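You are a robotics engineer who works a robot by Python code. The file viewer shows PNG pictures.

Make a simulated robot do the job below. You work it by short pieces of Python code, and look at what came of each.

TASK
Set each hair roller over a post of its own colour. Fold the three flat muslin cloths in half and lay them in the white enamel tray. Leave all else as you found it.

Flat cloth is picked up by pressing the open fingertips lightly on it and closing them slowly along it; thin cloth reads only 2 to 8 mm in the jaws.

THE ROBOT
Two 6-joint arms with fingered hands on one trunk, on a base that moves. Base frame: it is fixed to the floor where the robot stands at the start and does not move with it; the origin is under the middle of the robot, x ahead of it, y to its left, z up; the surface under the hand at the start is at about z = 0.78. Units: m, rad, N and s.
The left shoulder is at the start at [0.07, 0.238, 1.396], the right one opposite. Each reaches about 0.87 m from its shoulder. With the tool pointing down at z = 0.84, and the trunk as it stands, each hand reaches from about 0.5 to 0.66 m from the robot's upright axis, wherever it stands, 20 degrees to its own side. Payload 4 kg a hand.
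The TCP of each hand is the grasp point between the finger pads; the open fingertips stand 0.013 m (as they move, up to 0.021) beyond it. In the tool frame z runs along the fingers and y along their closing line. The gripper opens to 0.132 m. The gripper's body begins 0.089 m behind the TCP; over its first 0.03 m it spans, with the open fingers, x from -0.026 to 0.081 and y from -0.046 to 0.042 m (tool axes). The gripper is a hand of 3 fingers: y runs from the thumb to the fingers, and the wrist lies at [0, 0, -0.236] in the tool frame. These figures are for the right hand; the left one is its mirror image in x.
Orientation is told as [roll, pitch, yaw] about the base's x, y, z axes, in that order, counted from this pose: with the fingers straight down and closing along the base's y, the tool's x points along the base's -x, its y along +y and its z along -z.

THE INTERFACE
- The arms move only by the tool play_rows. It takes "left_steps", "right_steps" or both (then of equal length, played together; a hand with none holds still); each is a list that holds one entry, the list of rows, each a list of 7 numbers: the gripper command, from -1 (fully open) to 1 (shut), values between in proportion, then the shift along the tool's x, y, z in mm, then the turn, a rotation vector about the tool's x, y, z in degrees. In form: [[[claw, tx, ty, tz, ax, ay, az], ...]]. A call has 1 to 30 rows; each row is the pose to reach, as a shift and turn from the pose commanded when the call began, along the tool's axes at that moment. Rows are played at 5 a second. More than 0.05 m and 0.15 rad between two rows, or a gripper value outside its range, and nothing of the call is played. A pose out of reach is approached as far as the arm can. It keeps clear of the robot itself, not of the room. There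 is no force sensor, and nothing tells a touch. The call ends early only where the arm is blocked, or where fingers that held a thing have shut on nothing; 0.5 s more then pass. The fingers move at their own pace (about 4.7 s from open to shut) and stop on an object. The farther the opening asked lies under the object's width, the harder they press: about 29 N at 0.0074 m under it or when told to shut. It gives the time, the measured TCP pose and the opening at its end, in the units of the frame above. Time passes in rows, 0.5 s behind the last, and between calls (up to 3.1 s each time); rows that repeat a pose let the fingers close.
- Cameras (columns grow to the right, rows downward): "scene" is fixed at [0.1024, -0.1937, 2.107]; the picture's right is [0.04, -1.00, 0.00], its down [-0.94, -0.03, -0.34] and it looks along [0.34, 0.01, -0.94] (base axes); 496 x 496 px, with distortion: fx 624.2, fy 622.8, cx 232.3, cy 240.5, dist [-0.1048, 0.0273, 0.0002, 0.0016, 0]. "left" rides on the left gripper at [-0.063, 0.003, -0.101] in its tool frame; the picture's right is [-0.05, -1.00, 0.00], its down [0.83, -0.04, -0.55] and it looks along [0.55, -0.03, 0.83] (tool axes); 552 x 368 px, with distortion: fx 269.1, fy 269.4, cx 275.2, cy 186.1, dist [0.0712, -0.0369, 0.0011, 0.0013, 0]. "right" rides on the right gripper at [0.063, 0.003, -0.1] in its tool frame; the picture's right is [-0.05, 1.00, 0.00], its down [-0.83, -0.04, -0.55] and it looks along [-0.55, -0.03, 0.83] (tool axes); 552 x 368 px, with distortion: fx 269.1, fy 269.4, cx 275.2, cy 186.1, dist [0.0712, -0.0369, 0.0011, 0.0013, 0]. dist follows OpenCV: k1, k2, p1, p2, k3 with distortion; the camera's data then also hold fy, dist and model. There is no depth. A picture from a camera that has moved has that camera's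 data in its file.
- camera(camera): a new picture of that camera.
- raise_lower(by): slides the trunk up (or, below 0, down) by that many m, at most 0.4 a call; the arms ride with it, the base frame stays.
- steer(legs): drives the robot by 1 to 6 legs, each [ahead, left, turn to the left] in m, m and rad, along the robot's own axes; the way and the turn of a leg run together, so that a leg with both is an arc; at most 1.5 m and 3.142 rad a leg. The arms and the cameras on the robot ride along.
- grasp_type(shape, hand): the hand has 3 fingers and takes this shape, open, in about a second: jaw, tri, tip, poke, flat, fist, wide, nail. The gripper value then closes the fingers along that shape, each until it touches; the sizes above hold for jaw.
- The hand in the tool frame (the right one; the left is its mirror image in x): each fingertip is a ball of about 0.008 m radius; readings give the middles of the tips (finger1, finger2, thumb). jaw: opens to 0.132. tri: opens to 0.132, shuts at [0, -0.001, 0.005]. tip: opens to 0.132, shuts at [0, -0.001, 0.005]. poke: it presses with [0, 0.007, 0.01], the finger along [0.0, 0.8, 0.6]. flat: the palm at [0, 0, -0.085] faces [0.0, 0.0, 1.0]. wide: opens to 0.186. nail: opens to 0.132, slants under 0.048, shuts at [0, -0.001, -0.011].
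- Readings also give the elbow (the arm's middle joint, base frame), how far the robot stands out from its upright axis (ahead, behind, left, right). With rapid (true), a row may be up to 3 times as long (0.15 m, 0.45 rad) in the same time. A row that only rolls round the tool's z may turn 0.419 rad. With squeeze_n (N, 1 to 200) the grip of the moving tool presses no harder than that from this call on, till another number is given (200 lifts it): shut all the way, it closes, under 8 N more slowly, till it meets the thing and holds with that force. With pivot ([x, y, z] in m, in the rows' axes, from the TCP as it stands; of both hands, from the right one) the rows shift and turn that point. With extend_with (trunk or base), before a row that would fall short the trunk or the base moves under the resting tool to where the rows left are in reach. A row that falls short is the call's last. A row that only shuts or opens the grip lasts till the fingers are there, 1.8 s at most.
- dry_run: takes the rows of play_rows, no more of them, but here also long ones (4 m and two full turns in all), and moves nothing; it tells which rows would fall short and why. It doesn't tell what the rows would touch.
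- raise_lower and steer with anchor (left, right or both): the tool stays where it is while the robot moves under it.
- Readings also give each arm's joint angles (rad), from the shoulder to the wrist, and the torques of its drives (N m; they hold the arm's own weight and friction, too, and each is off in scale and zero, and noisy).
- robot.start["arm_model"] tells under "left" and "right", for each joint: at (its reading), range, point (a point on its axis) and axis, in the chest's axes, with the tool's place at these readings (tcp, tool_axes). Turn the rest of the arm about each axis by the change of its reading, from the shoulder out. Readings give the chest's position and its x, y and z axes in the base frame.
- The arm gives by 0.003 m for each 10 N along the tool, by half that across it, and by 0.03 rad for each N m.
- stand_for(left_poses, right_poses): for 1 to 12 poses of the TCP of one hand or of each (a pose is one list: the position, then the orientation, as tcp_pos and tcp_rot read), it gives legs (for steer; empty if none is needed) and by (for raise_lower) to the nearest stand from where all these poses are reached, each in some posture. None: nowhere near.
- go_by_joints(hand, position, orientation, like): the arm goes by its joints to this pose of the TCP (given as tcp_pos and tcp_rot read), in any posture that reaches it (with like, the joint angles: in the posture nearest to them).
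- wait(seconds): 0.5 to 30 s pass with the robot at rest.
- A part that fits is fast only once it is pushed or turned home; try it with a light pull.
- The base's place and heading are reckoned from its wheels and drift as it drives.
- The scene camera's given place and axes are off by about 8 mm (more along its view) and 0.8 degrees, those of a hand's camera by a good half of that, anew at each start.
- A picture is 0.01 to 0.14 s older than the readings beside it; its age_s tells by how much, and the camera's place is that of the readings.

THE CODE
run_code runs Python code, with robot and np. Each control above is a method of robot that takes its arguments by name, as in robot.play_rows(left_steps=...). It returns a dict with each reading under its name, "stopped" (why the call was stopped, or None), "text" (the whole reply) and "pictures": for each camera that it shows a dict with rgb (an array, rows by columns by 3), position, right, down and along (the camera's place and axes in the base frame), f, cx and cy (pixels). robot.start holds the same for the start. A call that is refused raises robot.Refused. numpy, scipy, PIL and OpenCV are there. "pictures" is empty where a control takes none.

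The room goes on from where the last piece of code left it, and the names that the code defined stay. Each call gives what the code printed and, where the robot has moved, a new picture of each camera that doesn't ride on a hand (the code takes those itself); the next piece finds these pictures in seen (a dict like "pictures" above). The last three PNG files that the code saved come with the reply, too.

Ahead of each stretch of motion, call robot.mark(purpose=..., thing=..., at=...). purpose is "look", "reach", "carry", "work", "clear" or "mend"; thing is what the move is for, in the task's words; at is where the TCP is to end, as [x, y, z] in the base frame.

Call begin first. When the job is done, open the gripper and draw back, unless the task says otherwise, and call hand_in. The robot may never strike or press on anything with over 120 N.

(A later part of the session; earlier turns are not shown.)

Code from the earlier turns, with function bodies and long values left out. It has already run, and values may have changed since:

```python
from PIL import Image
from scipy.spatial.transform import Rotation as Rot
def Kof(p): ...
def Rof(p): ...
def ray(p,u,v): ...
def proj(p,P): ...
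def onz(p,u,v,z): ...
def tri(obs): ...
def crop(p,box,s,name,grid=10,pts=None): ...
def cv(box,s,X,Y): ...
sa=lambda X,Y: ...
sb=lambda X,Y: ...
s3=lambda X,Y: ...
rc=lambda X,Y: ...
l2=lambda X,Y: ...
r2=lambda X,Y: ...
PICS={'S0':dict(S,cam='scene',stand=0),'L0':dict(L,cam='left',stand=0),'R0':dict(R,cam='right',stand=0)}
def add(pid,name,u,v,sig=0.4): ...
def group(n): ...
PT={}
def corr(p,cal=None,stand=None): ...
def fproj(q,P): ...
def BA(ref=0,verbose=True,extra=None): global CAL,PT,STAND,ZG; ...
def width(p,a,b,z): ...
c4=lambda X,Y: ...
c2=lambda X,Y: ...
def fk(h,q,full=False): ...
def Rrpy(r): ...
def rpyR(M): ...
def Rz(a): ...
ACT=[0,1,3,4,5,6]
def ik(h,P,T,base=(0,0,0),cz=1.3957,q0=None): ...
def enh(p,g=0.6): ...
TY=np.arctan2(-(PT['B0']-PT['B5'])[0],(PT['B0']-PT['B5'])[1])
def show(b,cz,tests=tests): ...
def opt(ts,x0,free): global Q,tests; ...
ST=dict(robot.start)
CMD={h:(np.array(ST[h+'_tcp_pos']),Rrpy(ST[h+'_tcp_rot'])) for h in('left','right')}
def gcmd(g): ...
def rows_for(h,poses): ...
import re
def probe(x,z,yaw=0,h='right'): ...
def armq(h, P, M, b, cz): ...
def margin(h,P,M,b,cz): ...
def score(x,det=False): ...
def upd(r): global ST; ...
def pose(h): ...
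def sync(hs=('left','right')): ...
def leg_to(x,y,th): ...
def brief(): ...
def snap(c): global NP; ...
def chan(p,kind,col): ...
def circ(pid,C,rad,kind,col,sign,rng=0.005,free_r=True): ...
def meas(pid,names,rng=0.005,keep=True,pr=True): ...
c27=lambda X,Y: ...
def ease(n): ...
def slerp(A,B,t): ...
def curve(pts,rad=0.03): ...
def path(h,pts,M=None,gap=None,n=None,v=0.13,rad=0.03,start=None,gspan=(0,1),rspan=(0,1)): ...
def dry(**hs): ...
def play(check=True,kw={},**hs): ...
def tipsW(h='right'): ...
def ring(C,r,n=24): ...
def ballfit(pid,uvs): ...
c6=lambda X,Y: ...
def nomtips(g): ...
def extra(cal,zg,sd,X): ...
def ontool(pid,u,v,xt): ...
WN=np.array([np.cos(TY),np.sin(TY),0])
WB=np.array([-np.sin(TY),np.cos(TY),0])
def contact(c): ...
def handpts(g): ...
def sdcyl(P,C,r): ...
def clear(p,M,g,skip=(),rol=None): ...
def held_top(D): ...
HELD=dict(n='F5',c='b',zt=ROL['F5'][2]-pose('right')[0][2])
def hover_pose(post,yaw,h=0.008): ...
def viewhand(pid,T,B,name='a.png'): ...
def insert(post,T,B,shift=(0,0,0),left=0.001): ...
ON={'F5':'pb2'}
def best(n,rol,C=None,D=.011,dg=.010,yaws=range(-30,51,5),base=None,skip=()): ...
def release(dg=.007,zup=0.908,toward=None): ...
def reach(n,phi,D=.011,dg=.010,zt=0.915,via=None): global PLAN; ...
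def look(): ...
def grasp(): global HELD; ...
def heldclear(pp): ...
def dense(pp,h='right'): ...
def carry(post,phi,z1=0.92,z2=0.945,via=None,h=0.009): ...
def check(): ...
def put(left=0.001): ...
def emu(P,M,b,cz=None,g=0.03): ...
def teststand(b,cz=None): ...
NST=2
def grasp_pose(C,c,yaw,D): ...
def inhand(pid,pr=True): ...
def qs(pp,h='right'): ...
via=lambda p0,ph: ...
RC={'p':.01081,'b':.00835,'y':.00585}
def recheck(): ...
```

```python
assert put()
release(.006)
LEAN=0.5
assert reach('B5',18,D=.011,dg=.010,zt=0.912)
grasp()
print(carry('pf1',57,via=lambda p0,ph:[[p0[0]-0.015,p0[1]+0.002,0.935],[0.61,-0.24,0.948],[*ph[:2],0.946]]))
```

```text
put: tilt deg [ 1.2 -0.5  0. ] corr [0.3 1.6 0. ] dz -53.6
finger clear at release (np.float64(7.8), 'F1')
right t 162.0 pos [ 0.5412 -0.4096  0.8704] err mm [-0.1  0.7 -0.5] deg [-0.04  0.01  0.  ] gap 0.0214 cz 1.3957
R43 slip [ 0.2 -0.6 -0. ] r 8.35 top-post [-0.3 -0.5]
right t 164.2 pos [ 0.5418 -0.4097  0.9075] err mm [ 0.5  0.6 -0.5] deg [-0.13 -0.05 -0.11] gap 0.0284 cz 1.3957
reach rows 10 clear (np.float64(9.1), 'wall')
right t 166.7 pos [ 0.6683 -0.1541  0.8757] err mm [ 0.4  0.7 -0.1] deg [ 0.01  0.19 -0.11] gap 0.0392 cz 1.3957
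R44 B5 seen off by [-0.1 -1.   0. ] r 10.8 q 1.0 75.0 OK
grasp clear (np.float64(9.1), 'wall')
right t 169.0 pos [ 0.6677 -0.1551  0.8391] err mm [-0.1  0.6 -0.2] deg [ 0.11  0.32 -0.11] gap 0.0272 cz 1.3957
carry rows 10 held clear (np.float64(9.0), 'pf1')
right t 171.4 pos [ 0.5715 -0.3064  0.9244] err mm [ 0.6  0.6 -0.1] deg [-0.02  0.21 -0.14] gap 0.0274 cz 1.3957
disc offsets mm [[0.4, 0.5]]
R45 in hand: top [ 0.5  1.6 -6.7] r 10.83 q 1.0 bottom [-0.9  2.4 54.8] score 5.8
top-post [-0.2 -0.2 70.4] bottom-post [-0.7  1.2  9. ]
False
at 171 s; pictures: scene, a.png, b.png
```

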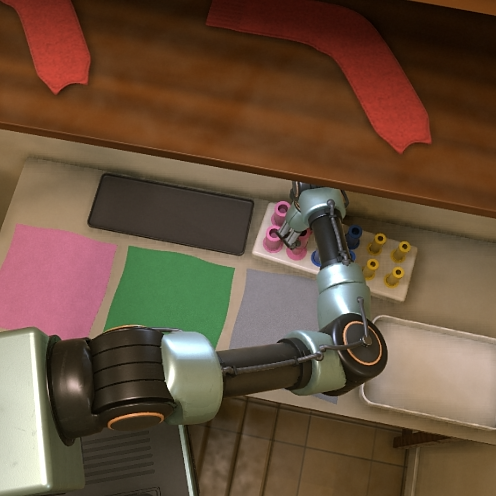

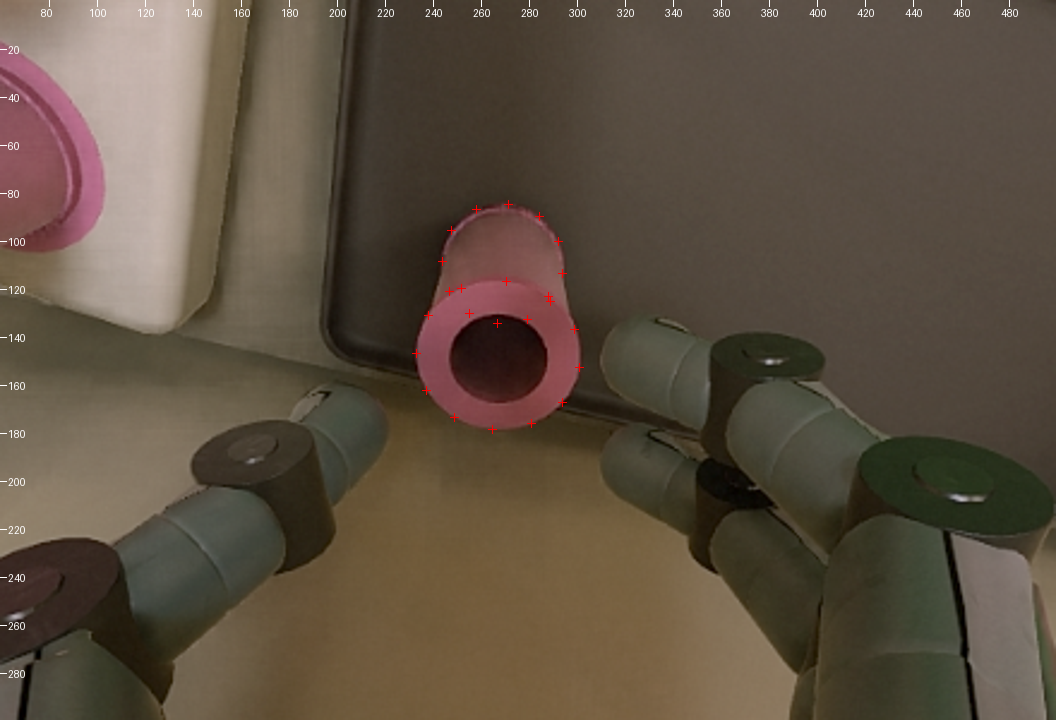

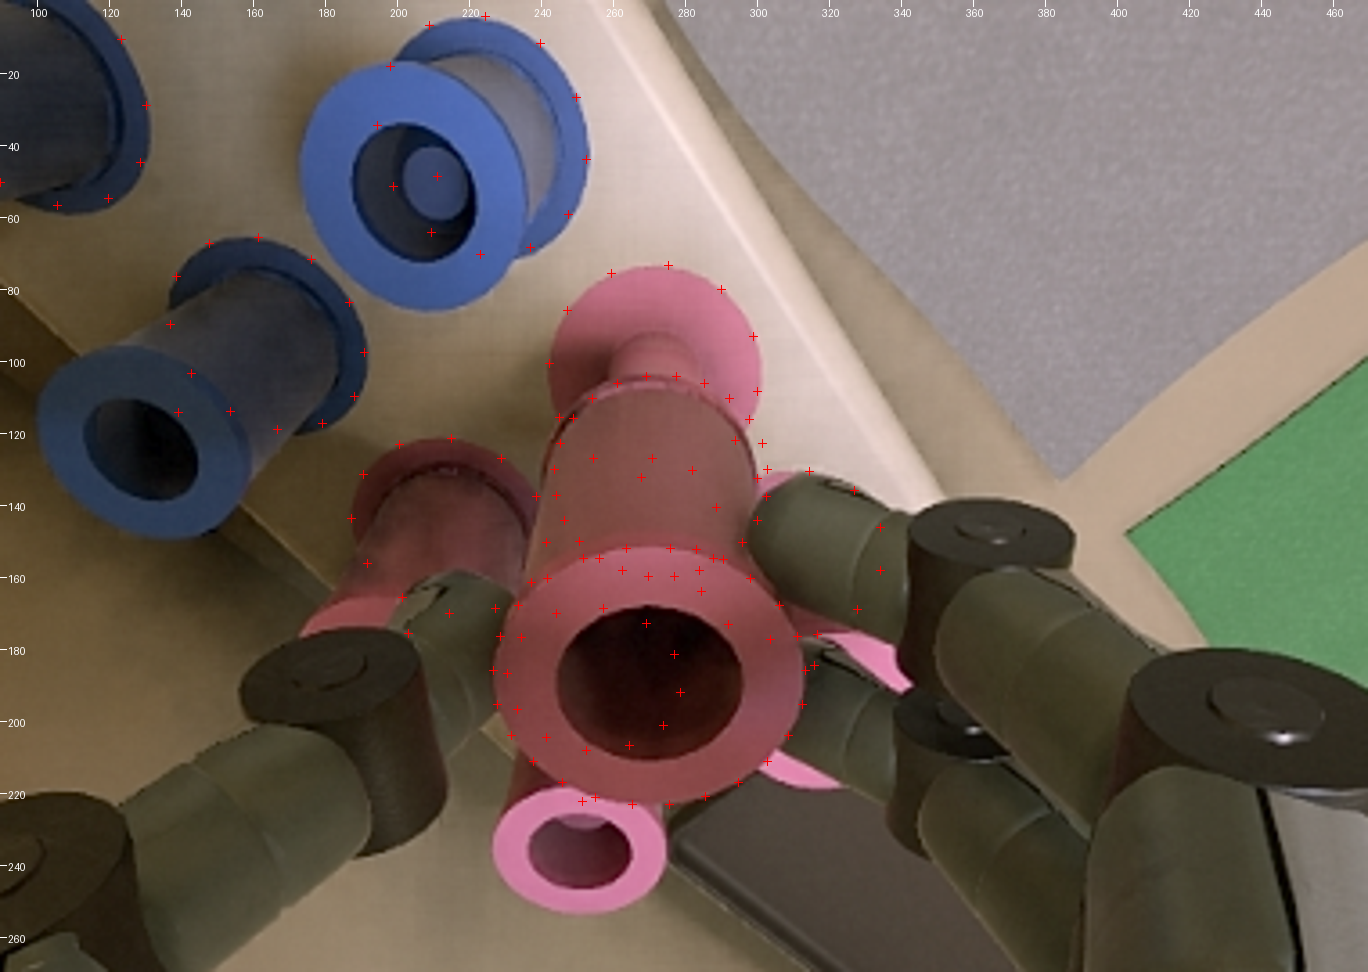

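```python
HELD['B']=HELD['B']-pose('right')[1]@[0,.0013,0]
assert put()
release(.005,zup=0.915)
print(ON)
a=snap('right');crop(enh(PICS[a],0.8),(0,0,552,368),2.5,'a.png',20)
```

```text
put: tilt deg [-0.3  0.3  0. ] corr [-0.2 -0.2  0. ] dz -54.1
finger clear at release (np.float64(6.6), 'B3')
right t 173.3 pos [ 0.5709 -0.3059  0.8704] err mm [-0.2  1.   0.1] deg [ 0.17 -0.02 -0.14] gap 0.0274 cz 1.3957
R46 slip [0.1 0.1 0. ] r 10.81 top-post [-0.9  0.4]
right t 175.3 pos [ 0.5715 -0.306   0.9147] err mm [ 0.4  0.9 -0.3] deg [ 0.08 -0.09 -0.14] gap 0.0338 cz 1.3957
{'F5': 'pb2', 'F4': 'pb3', 'F3': 'pb5', 'F2': 'pf5', 'F1': 'pf2', 'F0': 'pb4', 'B0': 'pb0', 'B1': 'pf4', 'B2': 'pb1', 'B3': 'pf0', 'B4': 'pf3', 'B5': 'pf1'}
at 175 s; pictures: scene, b.png, a.png
```

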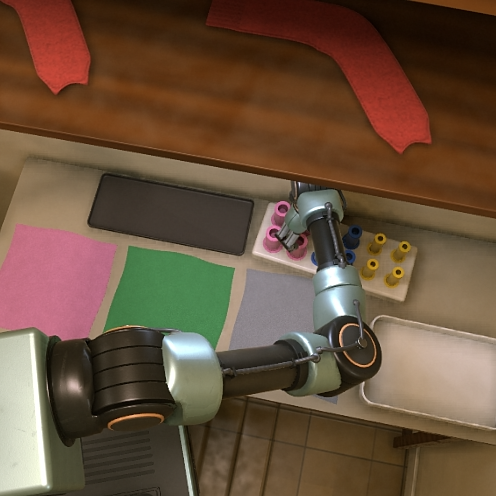

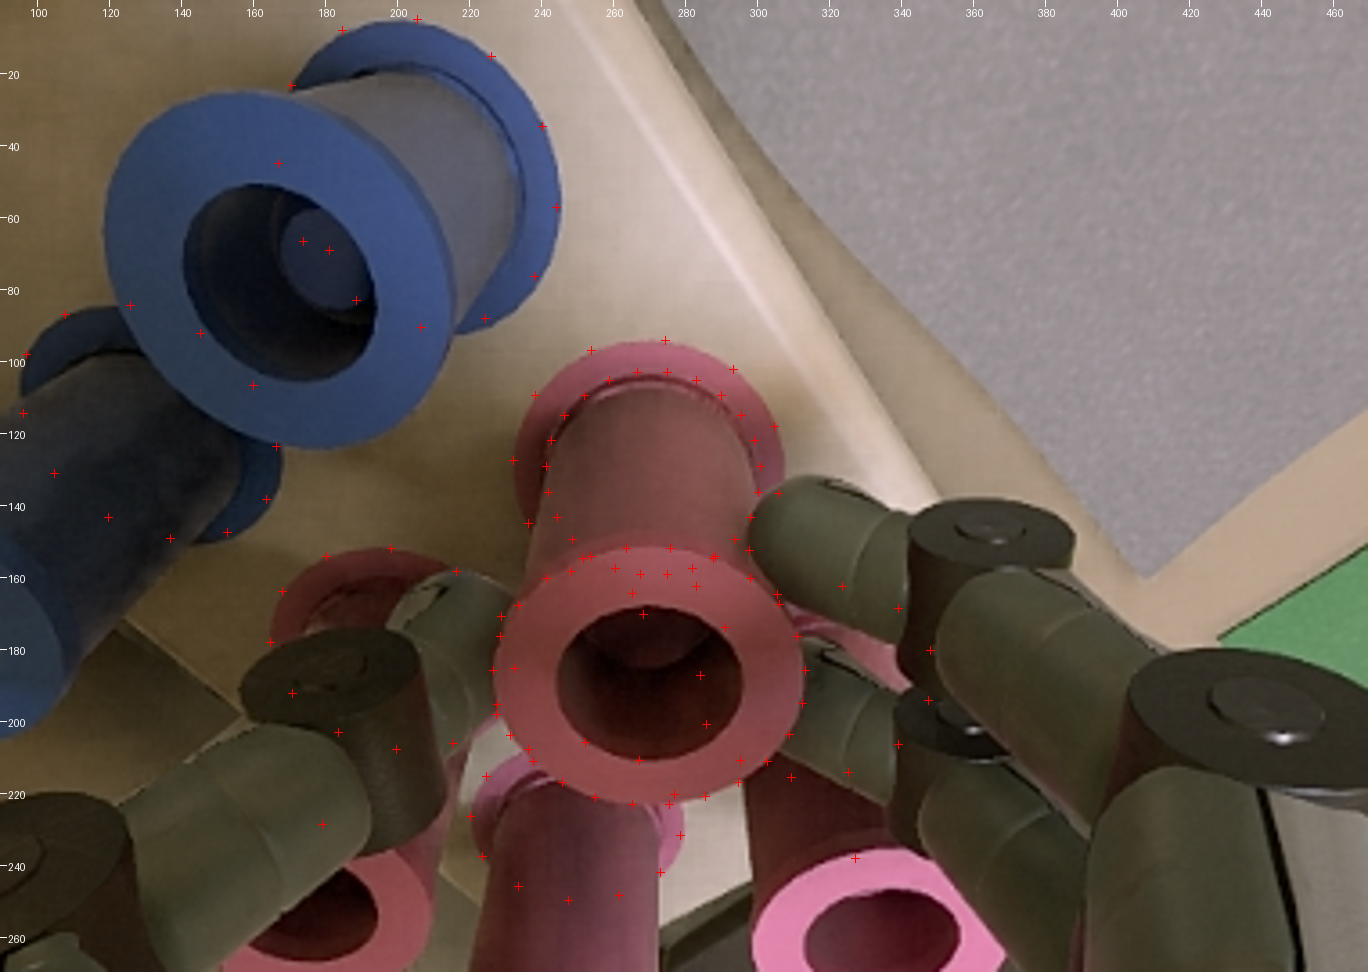

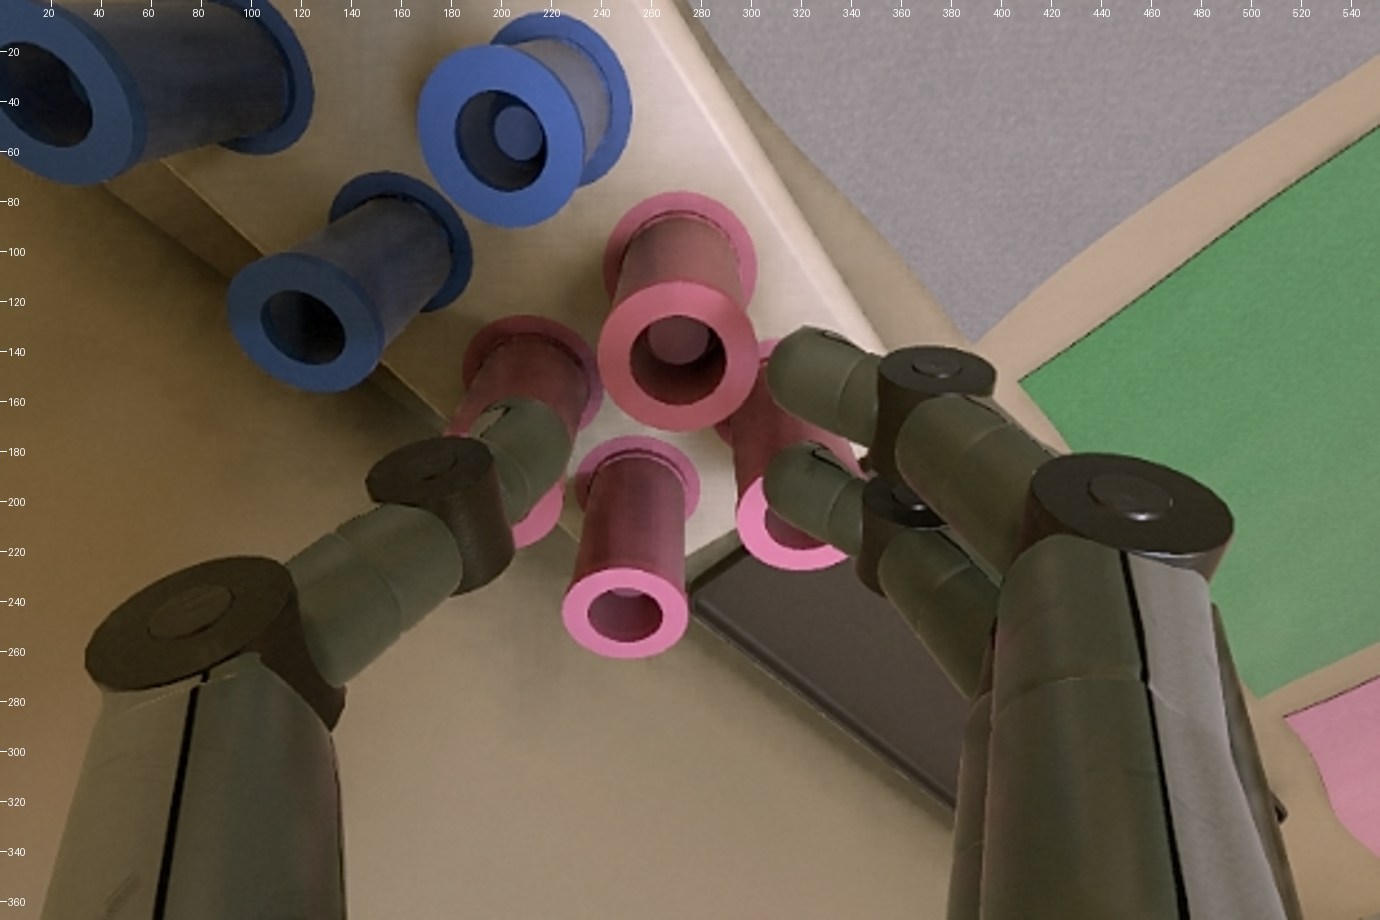

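```python
crop(enh(PICS['S3'],0.7),(300,290,496,496),6,'a.png',10)
crop(enh(PICS['L0'],0.5),(276,150,552,368),4,'b.png',20)
Sc=corr(PICS['S3'])
ab=lambda P:np.array([P@WN,P@WB,P[2]])
for z in(0,0.2,0.4,0.6,0.75): print(z,[ab(onz(Sc,u,v,z)).round(3) for u,v in[(408,447),(404,495),(495,465)]])
for n in PT:
    if group(n)=='table': print(n,ab(PT[n]))
```

```text
0 [array([ 0.318, -0.706,  0.   ]), array([ 0.167, -0.715,  0.   ]), array([ 0.317, -0.996,  0.   ])]
0.2 [array([ 0.301, -0.657,  0.2  ]), array([ 0.164, -0.664,  0.2  ]), array([ 0.301, -0.919,  0.2  ])]
0.4 [array([ 0.284, -0.607,  0.4  ]), array([ 0.162, -0.613,  0.4  ]), array([ 0.284, -0.841,  0.4  ])]
0.6 [array([ 0.267, -0.557,  0.6  ]), array([ 0.159, -0.563,  0.6  ]), array([ 0.267, -0.764,  0.6  ])]
0.75 [array([ 0.254, -0.52 ,  0.75 ]), array([ 0.157, -0.525,  0.75 ]), array([ 0.254, -0.706,  0.75 ])]
greenFL [0.5567 0.1678 0.7808]
greenFR [ 0.5565 -0.0806  0.7808]
greenNL [0.3065 0.171  0.7808]
greenNR [ 0.3053 -0.0783  0.7809]
greyFL [ 0.5613 -0.1071  0.781 ]
greyFR [ 0.5577 -0.3553  0.7809]
greyNR [ 0.3088 -0.3526  0.7809]
pinkFL [0.5532 0.4427 0.7808]
pinkFR [0.5521 0.1946 0.7809]
pinkNR [0.3022 0.1978 0.7808]
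at 175 s; pictures: a.png, b.png
```

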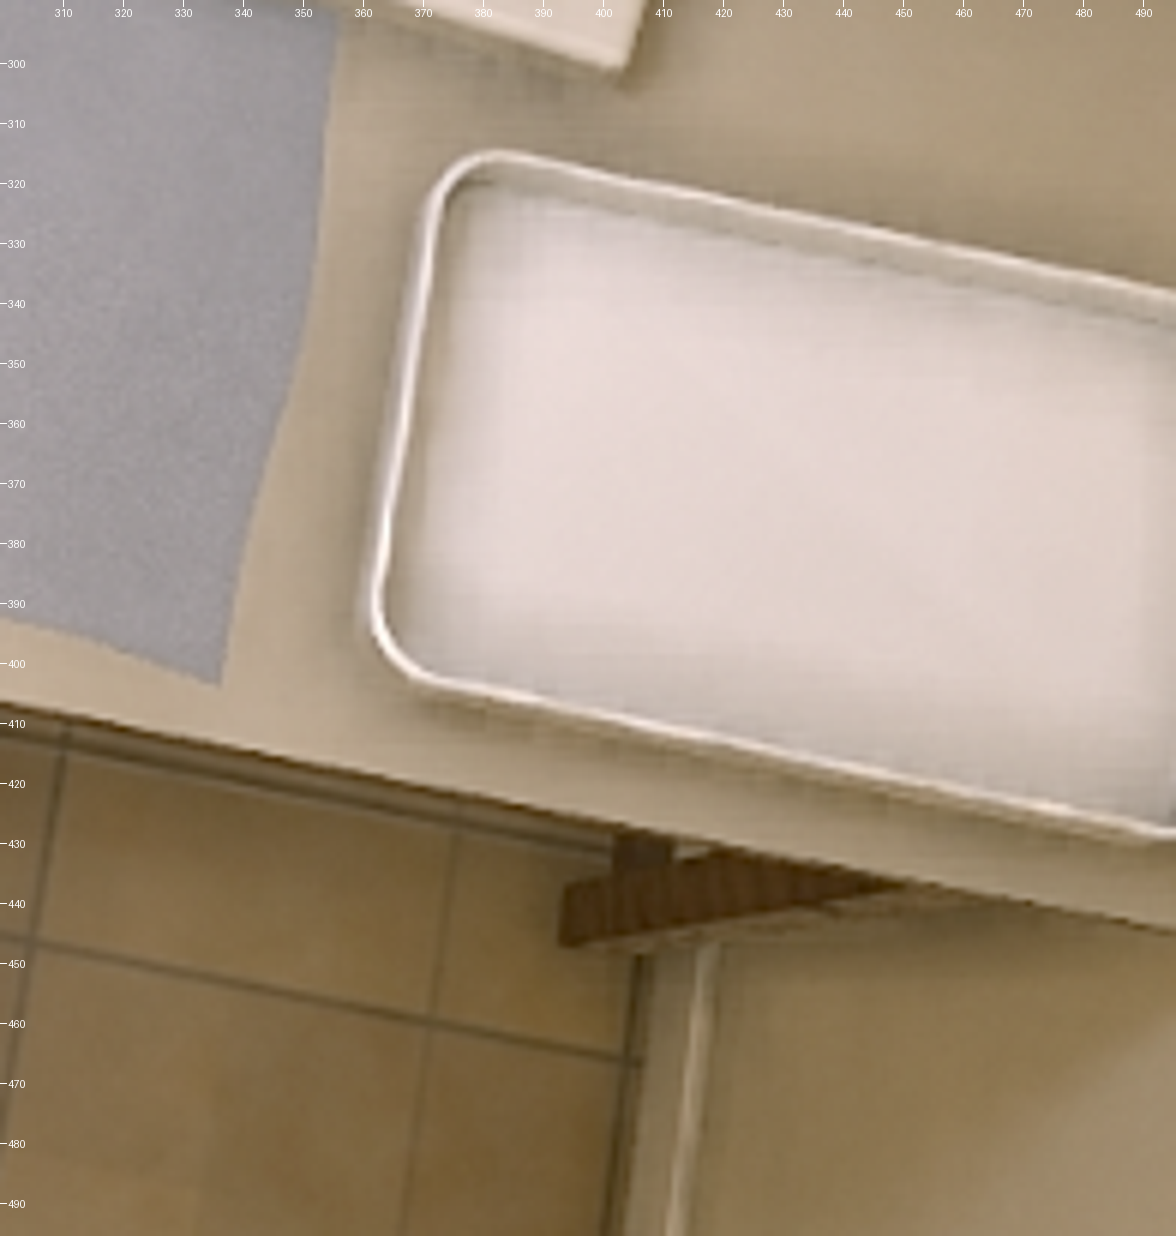

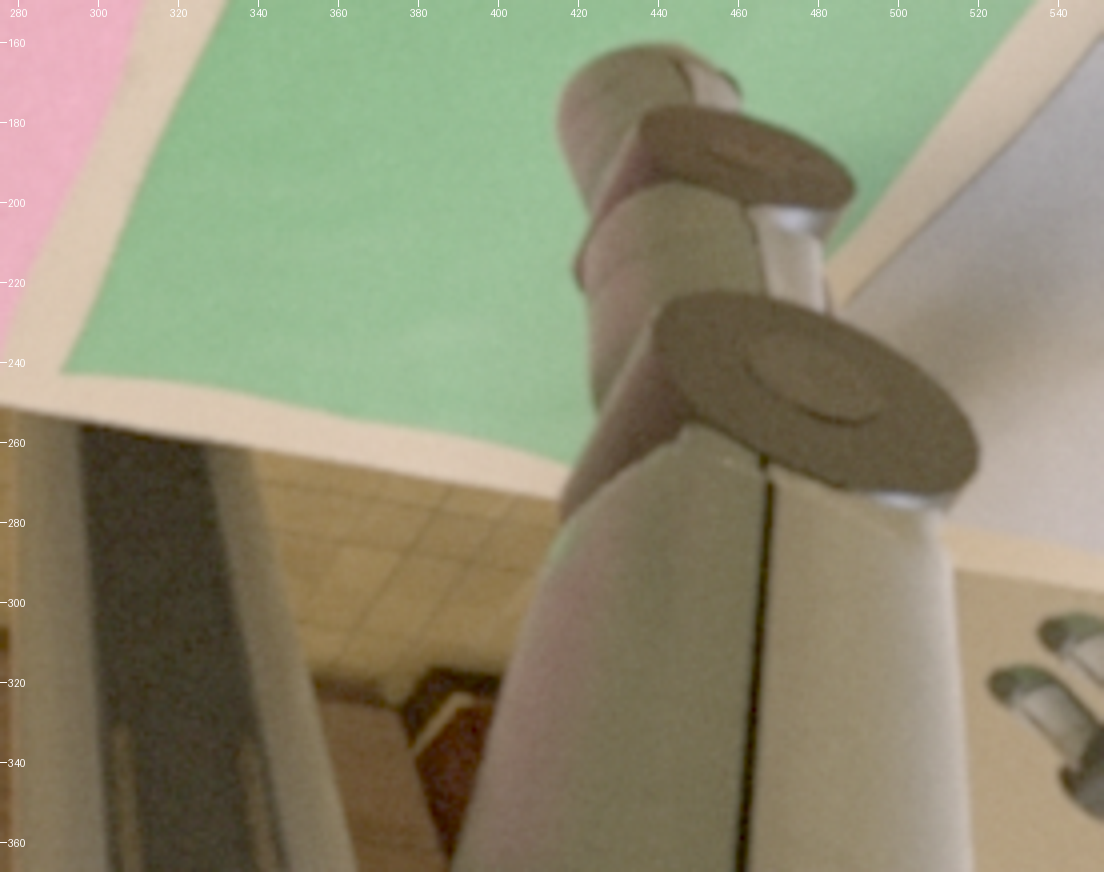

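```python
c6b=lambda X,Y:cv((300,290),6,X,Y)
for z in(0.80,0.81,0.82):
    print(z,[ab(onz(Sc,*c6b(X,Y),z))[:2].round(3) for X,Y in[(530,158),(1170,293),(432,230),(377,580),(450,683),(1170,835)]])
print('floor far edge',[ab(onz(Sc,*c6b(X,Y),0.784))[:2].round(3) for X,Y in[(540,197),(1150,322)]])
sN=snap('scene');crop(enh(PICS[sN],0.6),(60,380,260,496),6,'a.png',10)
b=ST['robot x, y, heading']
for z in(0.1,0.2,0.3): print('base edge',z,[(Rz(-b[2])@(onz(Sc,u,v,z)-[b[0],b[1],0])).round(3) for u,v in[(186,425),(199,490)]])
def relpose(h,W,pitch=0,tilt=0):
    # wrist W in the chest frame -> tcp pose in base frame
    cp=np.array(ST['chest position']);Z=Rz(ST['robot x, y, heading'][2])
    M=Z@Rot.from_euler('y',-pitch).as_matrix()@Rrpy([0,0,-np.pi/2])
    return cp+Z@np.array(W)+M[:,2]*0.2364,M
LIM=[]
for dz,xs in[(0.30,(0.45,0.5,0.55)),(0.22,(0.45,0.5,0.55,0.59)),(0.14,(0.48,0.53,0.57,0.61)),(0.06,(0.52,0.56,0.6,0.63))]:
    for x in xs:
        ys=np.arange(-0.23,0.06,0.01);pitch=0.35 if dz<0.2 else 0.1
        poses=[(*relpose('right',[x,y,-dz],pitch),0.03) for y in ys]
        r=robot.dry_run(right_steps=[rows_for('right',poses)]);t=r['text'].split('\n')[0]
        m=re.search(r'row (\d+)',t);k=int(m.group(1)) if m else 31
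        q=qs([(p,M,g) for p,M,g in poses[:max(k-1,1)]])[-1]
        why=re.search(r'\(row \d+: ([^;]*)',t)
        print(dz,x,'ymax',round(ys[max(k-2,0)],2),q.round(2),why.group(1) if why else '')
```

```text
0.8 [array([ 0.513, -0.428]), array([ 0.511, -0.662]), array([ 0.479, -0.397]), array([ 0.353, -0.397]), array([ 0.323, -0.427]), array([ 0.322, -0.679])]
0.81 [array([ 0.51 , -0.426]), array([ 0.508, -0.658]), array([ 0.477, -0.396]), array([ 0.351, -0.395]), array([ 0.321, -0.425]), array([ 0.32 , -0.675])]
0.82 [array([ 0.507, -0.424]), array([ 0.506, -0.655]), array([ 0.474, -0.394]), array([ 0.349, -0.394]), array([ 0.32 , -0.423]), array([ 0.319, -0.671])]
floor far edge [array([ 0.504, -0.437]), array([ 0.504, -0.662])]
base edge 0.1 [array([ 0.117, -0.204,  0.1  ]), array([-0.081, -0.213,  0.1  ])]
base edge 0.2 [array([ 0.11 , -0.211,  0.2  ]), array([-0.079, -0.219,  0.2  ])]
base edge 0.3 [array([ 0.102, -0.218,  0.3  ]), array([-0.077, -0.226,  0.3  ])]
0.3 0.45 ymax -0.18 [ 0.12 -0.17  1.58 -0.17 -1.6  -0.    0.  ] the arm would meet the robot's body
0.3 0.5 ymax -0.17 [ 0.28 -0.16  1.36 -0.16 -1.55  0.03  0.  ] the arm would meet the robot's body
0.3 0.55 ymax -0.13 [ 0.48 -0.22  1.06 -0.2  -1.45  0.11  0.  ] the arm would meet the robot's body
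0.22 0.45 ymax -0.19 [ 0.15 -0.17  1.79 -0.18 -1.84 -0.04  0.  ] the arm would meet the robot's body
0.22 0.5 ymax -0.18 [ 0.31 -0.17  1.58 -0.17 -1.79 -0.    0.  ] the arm would meet the robot's body
0.22 0.55 ymax -0.15 [ 0.47 -0.21  1.32 -0.19 -1.7   0.05  0.  ] the arm would meet the robot's body
0.22 0.59 ymax -0.11 [ 0.64 -0.25  1.04 -0.22 -1.59  0.13  0.  ] the arm would meet the robot's body
0.14 0.48 ymax -0.19 [ 0.34 -0.17  1.81 -0.18 -1.8  -0.04  0.  ] the arm would meet the robot's body
0.14 0.53 ymax -0.17 [ 0.48 -0.2   1.59 -0.2  -1.72 -0.    0.  ] the arm would meet the robot's body
0.14 0.57 ymax -0.13 [ 0.61 -0.26  1.35 -0.25 -1.62  0.06  0.  ] the arm would meet the robot's body
0.14 0.61 ymax -0.09 [ 0.78 -0.3   1.05 -0.27 -1.5   0.15  0.  ] the arm would meet the robot's body
0.06 0.52 ymax -0.17 [ 0.58 -0.22  1.71 -0.23 -1.94 -0.03  0.  ] the arm would meet the robot's body
0.06 0.56 ymax -0.14 [ 0.69 -0.26  1.5  -0.26 -1.84  0.02  0.  ] the arm would meet the robot's body
0.06 0.6 ymax -0.1 [ 0.82 -0.31  1.23 -0.28 -1.72  0.1   0.  ] the arm would meet the robot's body
0.06 0.63 ymax -0.06 [ 0.97 -0.34  0.94 -0.28 -1.59  0.2   0.  ] the arm would meet the robot's body
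at 175 s; pictures: scene, a.png
```

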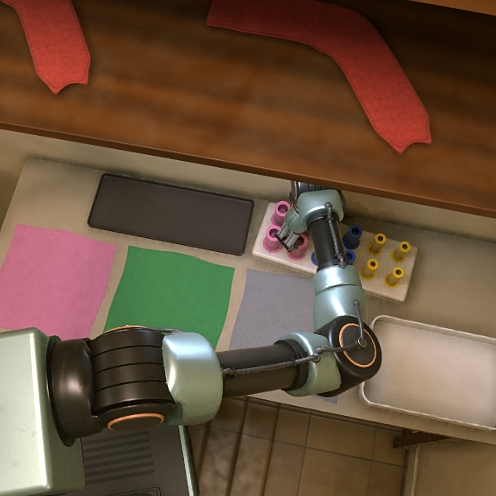

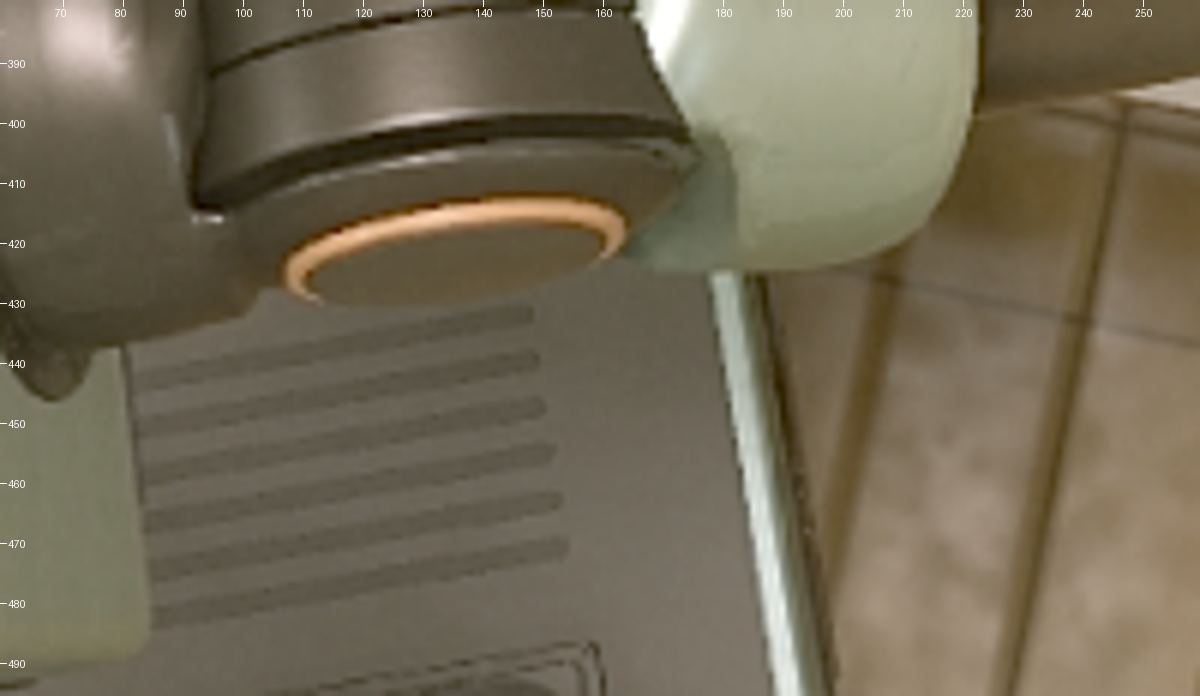

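```python
def W3(a,b,z): return WN*a+WB*b+[0,0,z]
MC=Rrpy([0,0,TY-np.pi/2])
def ori(h,tilt=0,pitch=0,yaw=0):
    # tilt>0: wrist leans outward; pitch>0: wrist leans toward the robot (degrees)
    s=-1 if h=='left' else 1
    return Rz(np.radians(yaw))@Rot.from_rotvec(-WB*np.radians(pitch)).as_matrix()@Rot.from_rotvec(WN*s*np.radians(tilt)).as_matrix()@MC
print(ab(-ori('left',10,10)[:,2]),ab(-ori('right',10,10)[:,2]))
def stand(a0,b0,psi): P=W3(a0,b0,0);return (P[0],P[1],TY+np.radians(psi))
def fastq(h,P,M,b,cz):
    W,D=armq(h,P,M,b,cz);sg=-1 if h=='right' else 1
    e4=2*np.arccos(min(D/0.642,.999));q2=np.arcsin(np.clip(sg*W[1]/(0.321*(1+np.cos(e4))),-.97,.97))
    q1=np.arctan2(W[0],-W[2])-np.arctan2(np.sin(e4),(1+np.cos(e4))*np.cos(q2))
    return q1,q2,e4,D
def mg2(h,P,M,b,cz):
    q,_=margin(h,P,M,b,cz)
    if q is None: return None,-1
    lim=-0.17-0.3*max(0,q[0]-0.34)
    return q,min(q[1]-lim,2.007-abs(q[5]),(q[3]-0.3)/3)
for x,y,dz in[(0.5,-0.17,0.3),(0.61,-0.09,0.14),(0.55,-0.15,0.22)]:
    P,M=relpose('right',[x,y,-dz],0.1);cp=ST['chest position'];bb=(cp[0]-.007,cp[1]-.0017,ST['robot x, y, heading'][2])
    print(np.round(fastq('right',P,M,bb,cp[2]),3),mg2('right',P,M,bb,cp[2]))
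```

```text
[-0.171   0.1736  0.9698] [-0.171  -0.1736  0.9698]
[ 0.364 -0.154  1.189  0.532] (array([ 0.2802, -0.1636,  0.    ,  1.3621, -0.1609, -1.5475,  0.0338]), np.float64(0.006403890577310528))
[ 0.86  -0.285  0.883  0.58 ] (array([ 0.7745, -0.2974,  0.    ,  1.0506, -0.2338, -1.7448,  0.1493]), np.float64(0.0029290446979514106))
[ 0.558 -0.195  1.151  0.539] (array([ 0.4735, -0.2067,  0.    ,  1.3237, -0.1937, -1.7046,  0.0509]), np.float64(0.003370725621528209))
at 175 s; pictures: none, as the robot has not moved
```

```python
TB=-0.5425;HS=0.098
def fq(h,P,M,b,cz):
    q1,q2,e4,D=fastq(h,P,M,b,cz)
    if D>0.622: return -(D-0.62)*5,D
    q1-=0.085;q4=e4+0.17;q2*=1.06
    sg=-1 if h=='right' else 1
    # forearm direction, for the wrist limit
    u=np.array([np.sin(q1)*np.cos(q2),sg*np.sin(q2),-np.cos(q1)*np.cos(q2)]);n=np.array([np.cos(q1),0,np.sin(q1)])
    f=Rz(b[2])@(u*np.cos(q4)+n*np.sin(q4));q6=np.arccos(f@M[:,2])
    return min(q2+0.17+0.3*max(0,q1-0.34)-0.015,2.007-q6-0.05),D
def mintilt(h,a,bb,z,st,cz,pitches):
    bestv=None
    for t in range(0,46,2):
        for pt in pitches:
            if fq(h,W3(a,bb,z),ori(h,t,pt),st,cz)[0]>0: return t,pt
    return 99,0
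out=[]
for psi in(-12,-15,-18,-21,-24):
  b0=-0.72+0.04+0.30*np.cos(np.radians(psi))+0.11*np.sin(np.radians(-psi))
  for a0 in(-0.14,-0.17,-0.20,-0.23):
    for cz in(1.18,1.24,1.30):
        st=stand(a0,b0,psi);row=[]
        for h,s in(('right',-1),('left',1)):
            row+=[mintilt(h,0.485,TB+s*HS,0.935,st,cz,(10,0,20,30)),mintilt(h,0.375,TB+s*HS,0.803,st,cz,(10,5,0))]
        out.append((max(row[0][0],row[1][0])*3+max(row[2][0],row[3][0]),psi,a0,round(b0,3),cz,row))
out.sort(key=lambda x:x[0])
for o in out[:14]: print(o)
```

```text
(0, -21, -0.23, np.float64(-0.361), 1.18, [(0, 30), (0, 5), (0, 10), (0, 0)])
(4, -18, -0.23, np.float64(-0.361), 1.24, [(0, 30), (0, 10), (0, 10), (4, 0)])
(6, -18, -0.23, np.float64(-0.361), 1.18, [(0, 30), (0, 5), (0, 10), (6, 0)])
(8, -15, -0.23, np.float64(-0.362), 1.3, [(0, 30), (0, 10), (0, 20), (8, 0)])
(14, -15, -0.23, np.float64(-0.362), 1.18, [(0, 30), (0, 10), (0, 10), (14, 0)])
(14, -15, -0.23, np.float64(-0.362), 1.24, [(0, 30), (0, 10), (0, 10), (14, 0)])
(14, -18, -0.2, np.float64(-0.361), 1.3, [(0, 30), (0, 5), (0, 10), (14, 0)])
(16, -12, -0.23, np.float64(-0.364), 1.3, [(0, 30), (0, 10), (8, 20), (16, 0)])
(16, -18, -0.2, np.float64(-0.361), 1.18, [(0, 20), (0, 0), (0, 10), (16, 0)])
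(16, -18, -0.2, np.float64(-0.361), 1.24, [(0, 20), (0, 0), (0, 10), (16, 0)])
(20, -12, -0.23, np.float64(-0.364), 1.24, [(0, 20), (0, 10), (6, 10), (20, 0)])
(22, -12, -0.23, np.float64(-0.364), 1.18, [(0, 20), (0, 10), (2, 20), (22, 0)])
(22, -15, -0.2, np.float64(-0.362), 1.3, [(0, 20), (0, 10), (0, 10), (22, 0)])
(22, -21, -0.2, np.float64(-0.361), 1.18, [(0, 20), (4, 0), (0, 20), (10, 0)])
at 175 s; pictures: none, as the robot has not moved
```

```python
CZ=1.24
def emu2(P,M,b,cz,g=0.03):
    cp=np.array(ST['chest position']);th=ST['robot x, y, heading'][2];Z=Rz(th-b[2])
    c0=np.array([b[0]+.0073*np.cos(b[2]),b[1]+.0073*np.sin(b[2]),cz])
    return Z@(np.array(P)-c0)+cp,Z@M,g
def both(keys,st,cz):
    # keys: list of (a,bc,z,(tiltR,pitchR),(tiltL,pitchL))
    R_=[(*relpose('right',[0.58,-0.25,-0.2],0.1),0.03)];L_=[(*relpose('left',[0.58,0.25,-0.2],0.1),0.03)]
    for a,bc,z,r_,l_ in keys:
        PR,PL=W3(a,bc-HS,z),W3(a,bc+HS,z)
        R_.append(emu2(PR,ori('right',*r_),st,cz));L_.append(emu2(PL,ori('left',*l_),st,cz))
        qr,mr=mg2('right',PR,ori('right',*r_),st,cz);ql,ml=mg2('left',PL,ori('left',*l_),st,cz)
        print((a,z),'R',None if qr is None else qr[ACT].round(2),round(mr,3),'L',None if ql is None else ql[ACT].round(2),round(ml,3))
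    print(dry(right=R_,left=L_))
both([(0.43,0.319,0.86,(0,0),(0,0)),(0.43,0.319,0.79,(0,0),(0,0)),(0.44,0.319,0.87,(0,3),(0,3)),(0.48,0.319,0.94,(2,12),(2,12))],stand(-0.19,0.319,0),CZ)
both([(0.49,TB+0.02,0.94,(0,28),(8,14)),(0.485,TB,0.90,(0,28),(8,14)),(0.43,TB,0.845,(0,20),(10,8)),(0.375,TB,0.803,(0,12),(12,2)),(0.36,TB,0.83,(0,10),(14,0))],stand(-0.225,-0.35,-18),CZ)
```

```text
(0.43, 0.86) R [ 0.78 -0.28  1.04 -0.2  -1.83  0.15] 0.022 L [ 0.78 -0.28  1.04 -0.2  -1.83  0.15] 0.022
(0.43, 0.79) R [ 0.76 -0.26  0.86 -0.19 -1.63  0.17] 0.038 L [ 0.76 -0.26  0.86 -0.19 -1.63  0.17] 0.037
(0.44, 0.87) R [ 0.78 -0.28  1.07 -0.22 -1.81  0.14] 0.017 L [ 0.78 -0.28  1.07 -0.22 -1.81  0.14] 0.016
(0.48, 0.94) R [ 0.86 -0.28  1.15 -0.19 -1.8   0.13] 0.047 L [ 0.86 -0.28  1.15 -0.19 -1.8   0.13] 0.046
True
(0.49, 0.94) R [ 1.03 -0.3   0.74 -0.11 -1.3  -0.09] 0.082 L [ 0.89 -0.15  1.09 -0.06 -1.71  0.38] 0.185
(0.485, 0.9) R [ 0.99 -0.25  0.7  -0.08 -1.22 -0.12] 0.11 L [ 0.86 -0.18  1.01 -0.1  -1.6   0.41] 0.142
(0.43, 0.845) R [ 0.84 -0.25  0.85 -0.12 -1.36 -0.15] 0.065 L [ 0.69 -0.2   1.14 -0.05 -1.65  0.41] 0.075
(0.375, 0.803) R [ 0.72 -0.25  0.95 -0.15 -1.48 -0.17] 0.032 L [ 0.55 -0.22  1.24 -0.01 -1.69  0.42] 0.015
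(0.36, 0.83) R [ 0.7  -0.26  1.08 -0.17 -1.62 -0.18] 0.014 L [ 0.54 -0.22  1.35  0.03 -1.8   0.43] 0.007
True
at 175 s; pictures: scene
```

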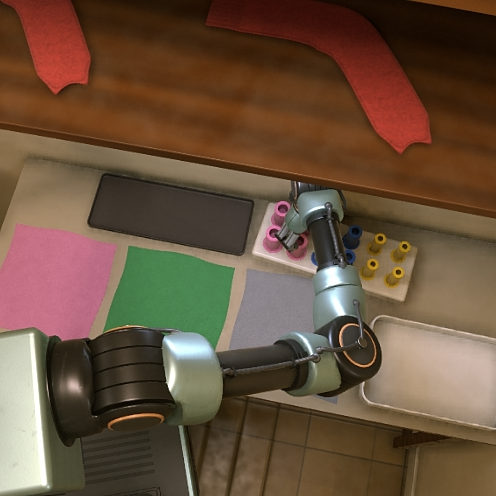

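```python
def drive(st):
    global NST
    r=robot.steer(legs=[leg_to(*st)]);upd(r);sync();NST+=1
    x,y,th=ST['robot x, y, heading'];print('t',r['t'],'base a,b',ab(np.array([x,y,0]))[:2],'psi',np.degrees(th-TY).round(2),'stopped',r['stopped'])
    if r['stopped']: print(r['text'][:300]);raise RuntimeError('drive stopped')
AC,BC=0.428,0.319
robot.mark(purpose='reach',thing='pink muslin cloth',at=W3(AC,BC-HS,0.792).tolist())
drive(stand(-0.20,BC,0));brief()
dzT=ST['chest position'][2]-CZ
GO=0.056
PR,PL=W3(AC,BC-HS,0.86+dzT),W3(AC,BC+HS,0.86+dzT)
ppR=path('right',[W3(0.37,BC-0.30,0.99),PR],ori('right'),GO,n=24,rad=0.2,rspan=(0,0.9))
ppL=path('left',[PL],ori('left'),GO,n=24,gspan=(0,0.8),rspan=(0,0.9))
print(dry(right=ppR,left=ppL));print(qs(ppR)[::3].round(2));print(qs(ppL,'left')[::3].round(2))
```

```text
t 177.9 base a,b [-0.201   0.3236] psi -0.21 stopped None
left [0.4633 0.4103 0.9959] [ 0.1  0.1 -9.6] gap 0.1319 q [0.641, -0.173, 0.0, 1.251, -0.147, -1.895, 1.628]
right [ 0.1382 -0.2591  0.9151] [ 0.1  0.3 17.3] gap 0.034 q [-0.133, 1.009, 0.0, 1.497, 1.016, -1.401, -2.105]
t 177.9 base [-0.1454, 0.3521, -0.168] chest [-0.1449, 0.3505, 1.3957] stopped None
True
[[-0.11  0.98  1.49  0.99 -1.42 -2.1   0.  ]
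 [-0.03  0.9   1.52  0.9  -1.52 -1.92  0.  ]
 [ 0.13  0.71  1.55  0.71 -1.7  -1.6   0.  ]
 [ 0.32  0.46  1.53  0.45 -1.86 -1.21  0.  ]
 [ 0.49  0.19  1.44  0.18 -1.93 -0.79  0.  ]
 [ 0.62 -0.03  1.29 -0.02 -1.92 -0.35  0.  ]
 [ 0.74 -0.17  1.11 -0.13 -1.86  0.06  0.  ]
 [ 0.83 -0.25  0.95 -0.17 -1.8   0.14  0.  ]]
[[ 0.65 -0.17  1.23 -0.15 -1.89  1.62  0.  ]
 [ 0.66 -0.18  1.21 -0.15 -1.88  1.51  0.  ]
 [ 0.68 -0.19  1.18 -0.16 -1.87  1.3   0.  ]
 [ 0.71 -0.21  1.13 -0.17 -1.86  1.01  0.  ]
 [ 0.75 -0.23  1.07 -0.17 -1.84  0.7   0.  ]
 [ 0.79 -0.25  1.02 -0.18 -1.82  0.41  0.  ]
 [ 0.82 -0.26  0.96 -0.18 -1.8   0.17  0.  ]
 [ 0.84 -0.26  0.93 -0.18 -1.79  0.16  0.  ]]
at 178 s; pictures: scene
```

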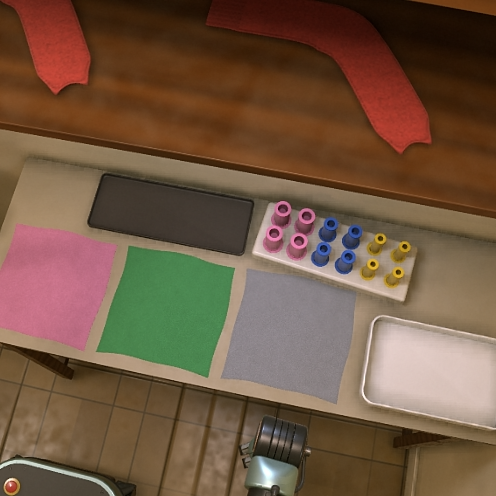

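```python
SCL=snap('scene');l0=snap('left');r0=snap('right');print(SCL,l0,r0)
play(right=ppR,left=ppL)
l1=snap('left');r1=snap('right');print(l1,r1)
def two(pl,pr,name='a.png',g=0.75,s=1.5,pts=None):
    crop(enh(PICS[pl],g),(0,0,552,368),s,'_l.png',40,pts=None if pts is None else proj(corr(PICS[pl]),pts))
    crop(enh(PICS[pr],g),(0,0,552,368),s,'_r.png',40,pts=None if pts is None else proj(corr(PICS[pr]),pts))
    A=Image.open('_l.png');B=Image.open('_r.png');im=Image.new('RGB',(A.width*2,A.height));im.paste(A,(0,0));im.paste(B,(A.width,0));im.save(name)
    import os;os.remove('_l.png');os.remove('_r.png')
CORN=[n for n in PT if group(n)=='table']
two(l0,r0,'b.png',pts=[PT[n] for n in CORN]);two(l1,r1,'a.png',pts=[PT[n] for n in CORN])
```

```text
S49 L50 R51
right t 183.8 pos [0.4569 0.1476 1.0145] err mm [-1.5 -0.4 -1.2] deg [-0.22 -0.25  0.01] gap 0.0545 cz 1.3957
left t 183.8 pos [0.4893 0.343  1.0161] err mm [-1.1  1.6  0.4] deg [-0.26  0.16  0.01] gap 0.0565 cz 1.3957
L52 R53
at 184 s; pictures: scene, b.png, a.png
```

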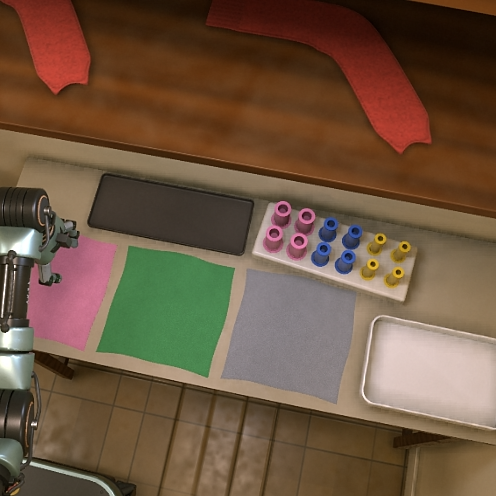

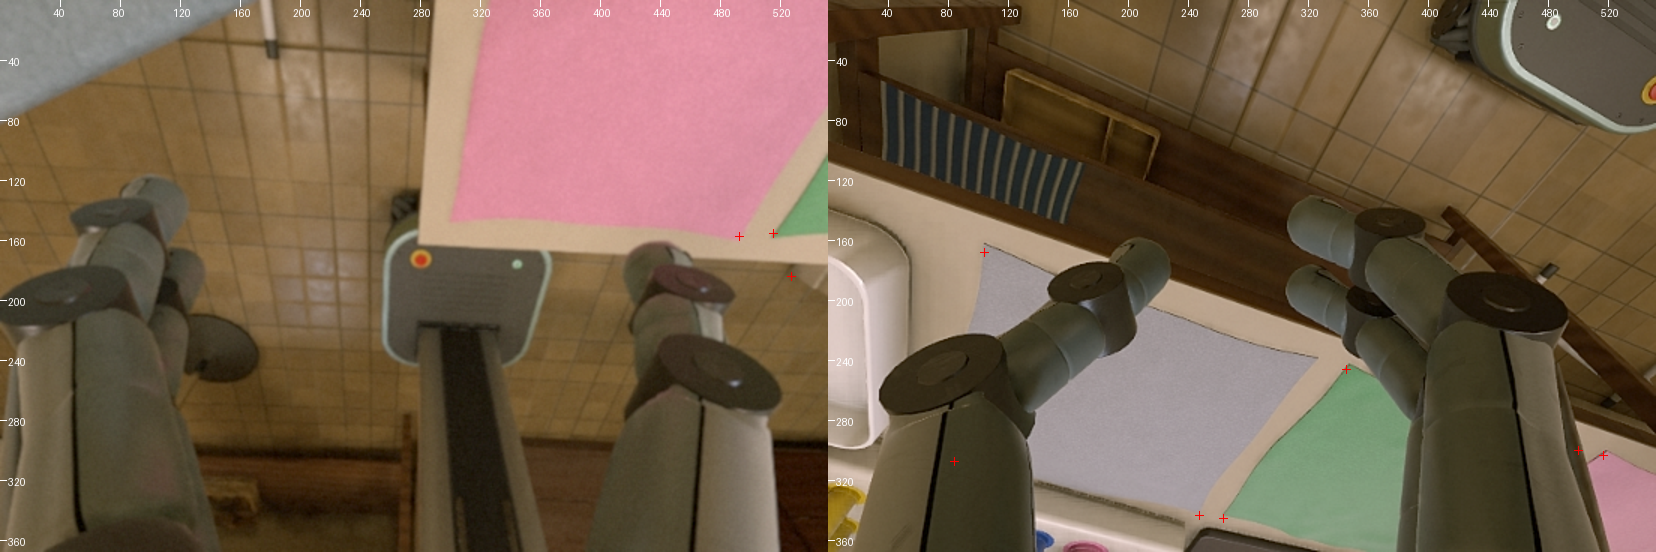

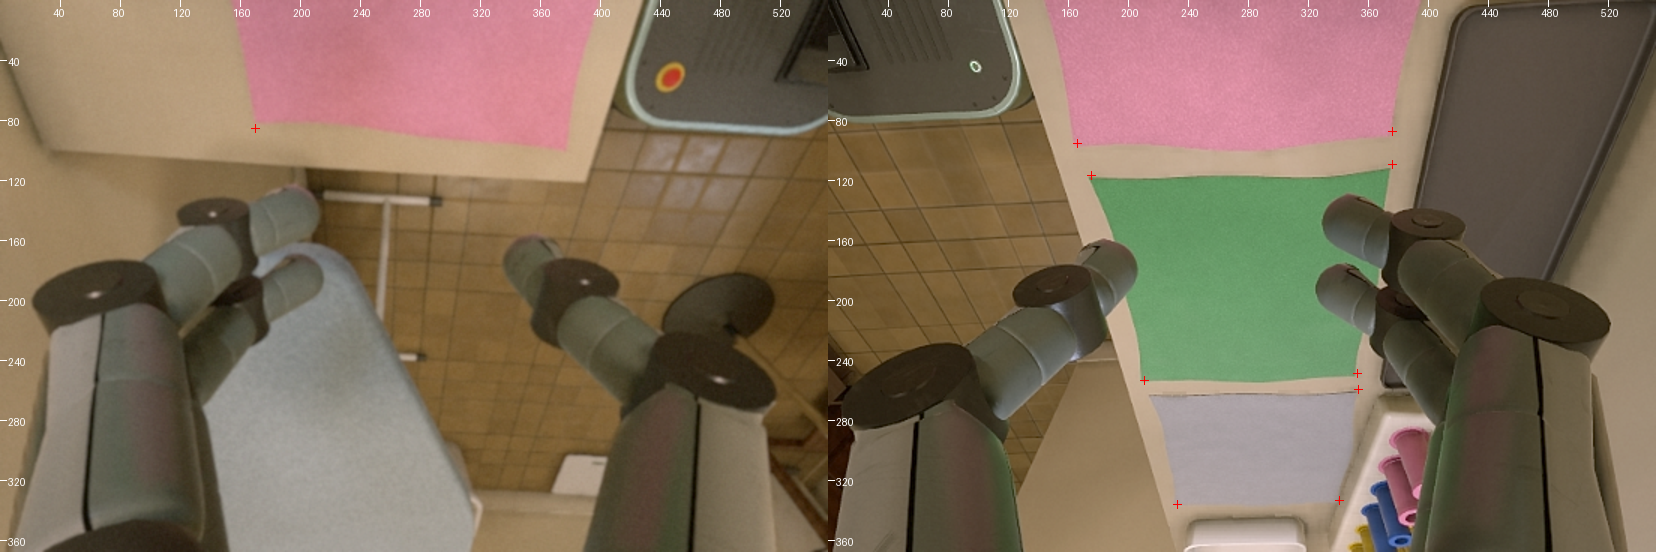

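```python
wl=[W3(a,-0.71,0) for a in np.arange(-0.6,0.31,0.1)]
crop(enh(PICS['R53'],0.6),(60,200,340,368),5,'a.png',10,pts=proj(corr(PICS['R53']),wl))
crop(enh(PICS['R53'],0.8),(140,60,400,140),5,'b.png',10)
crop(enh(PICS['L52'],0.8),(140,50,410,130),5,'c.png',10)
```

```text
at 184 s; pictures: a.png, b.png, c.png
```

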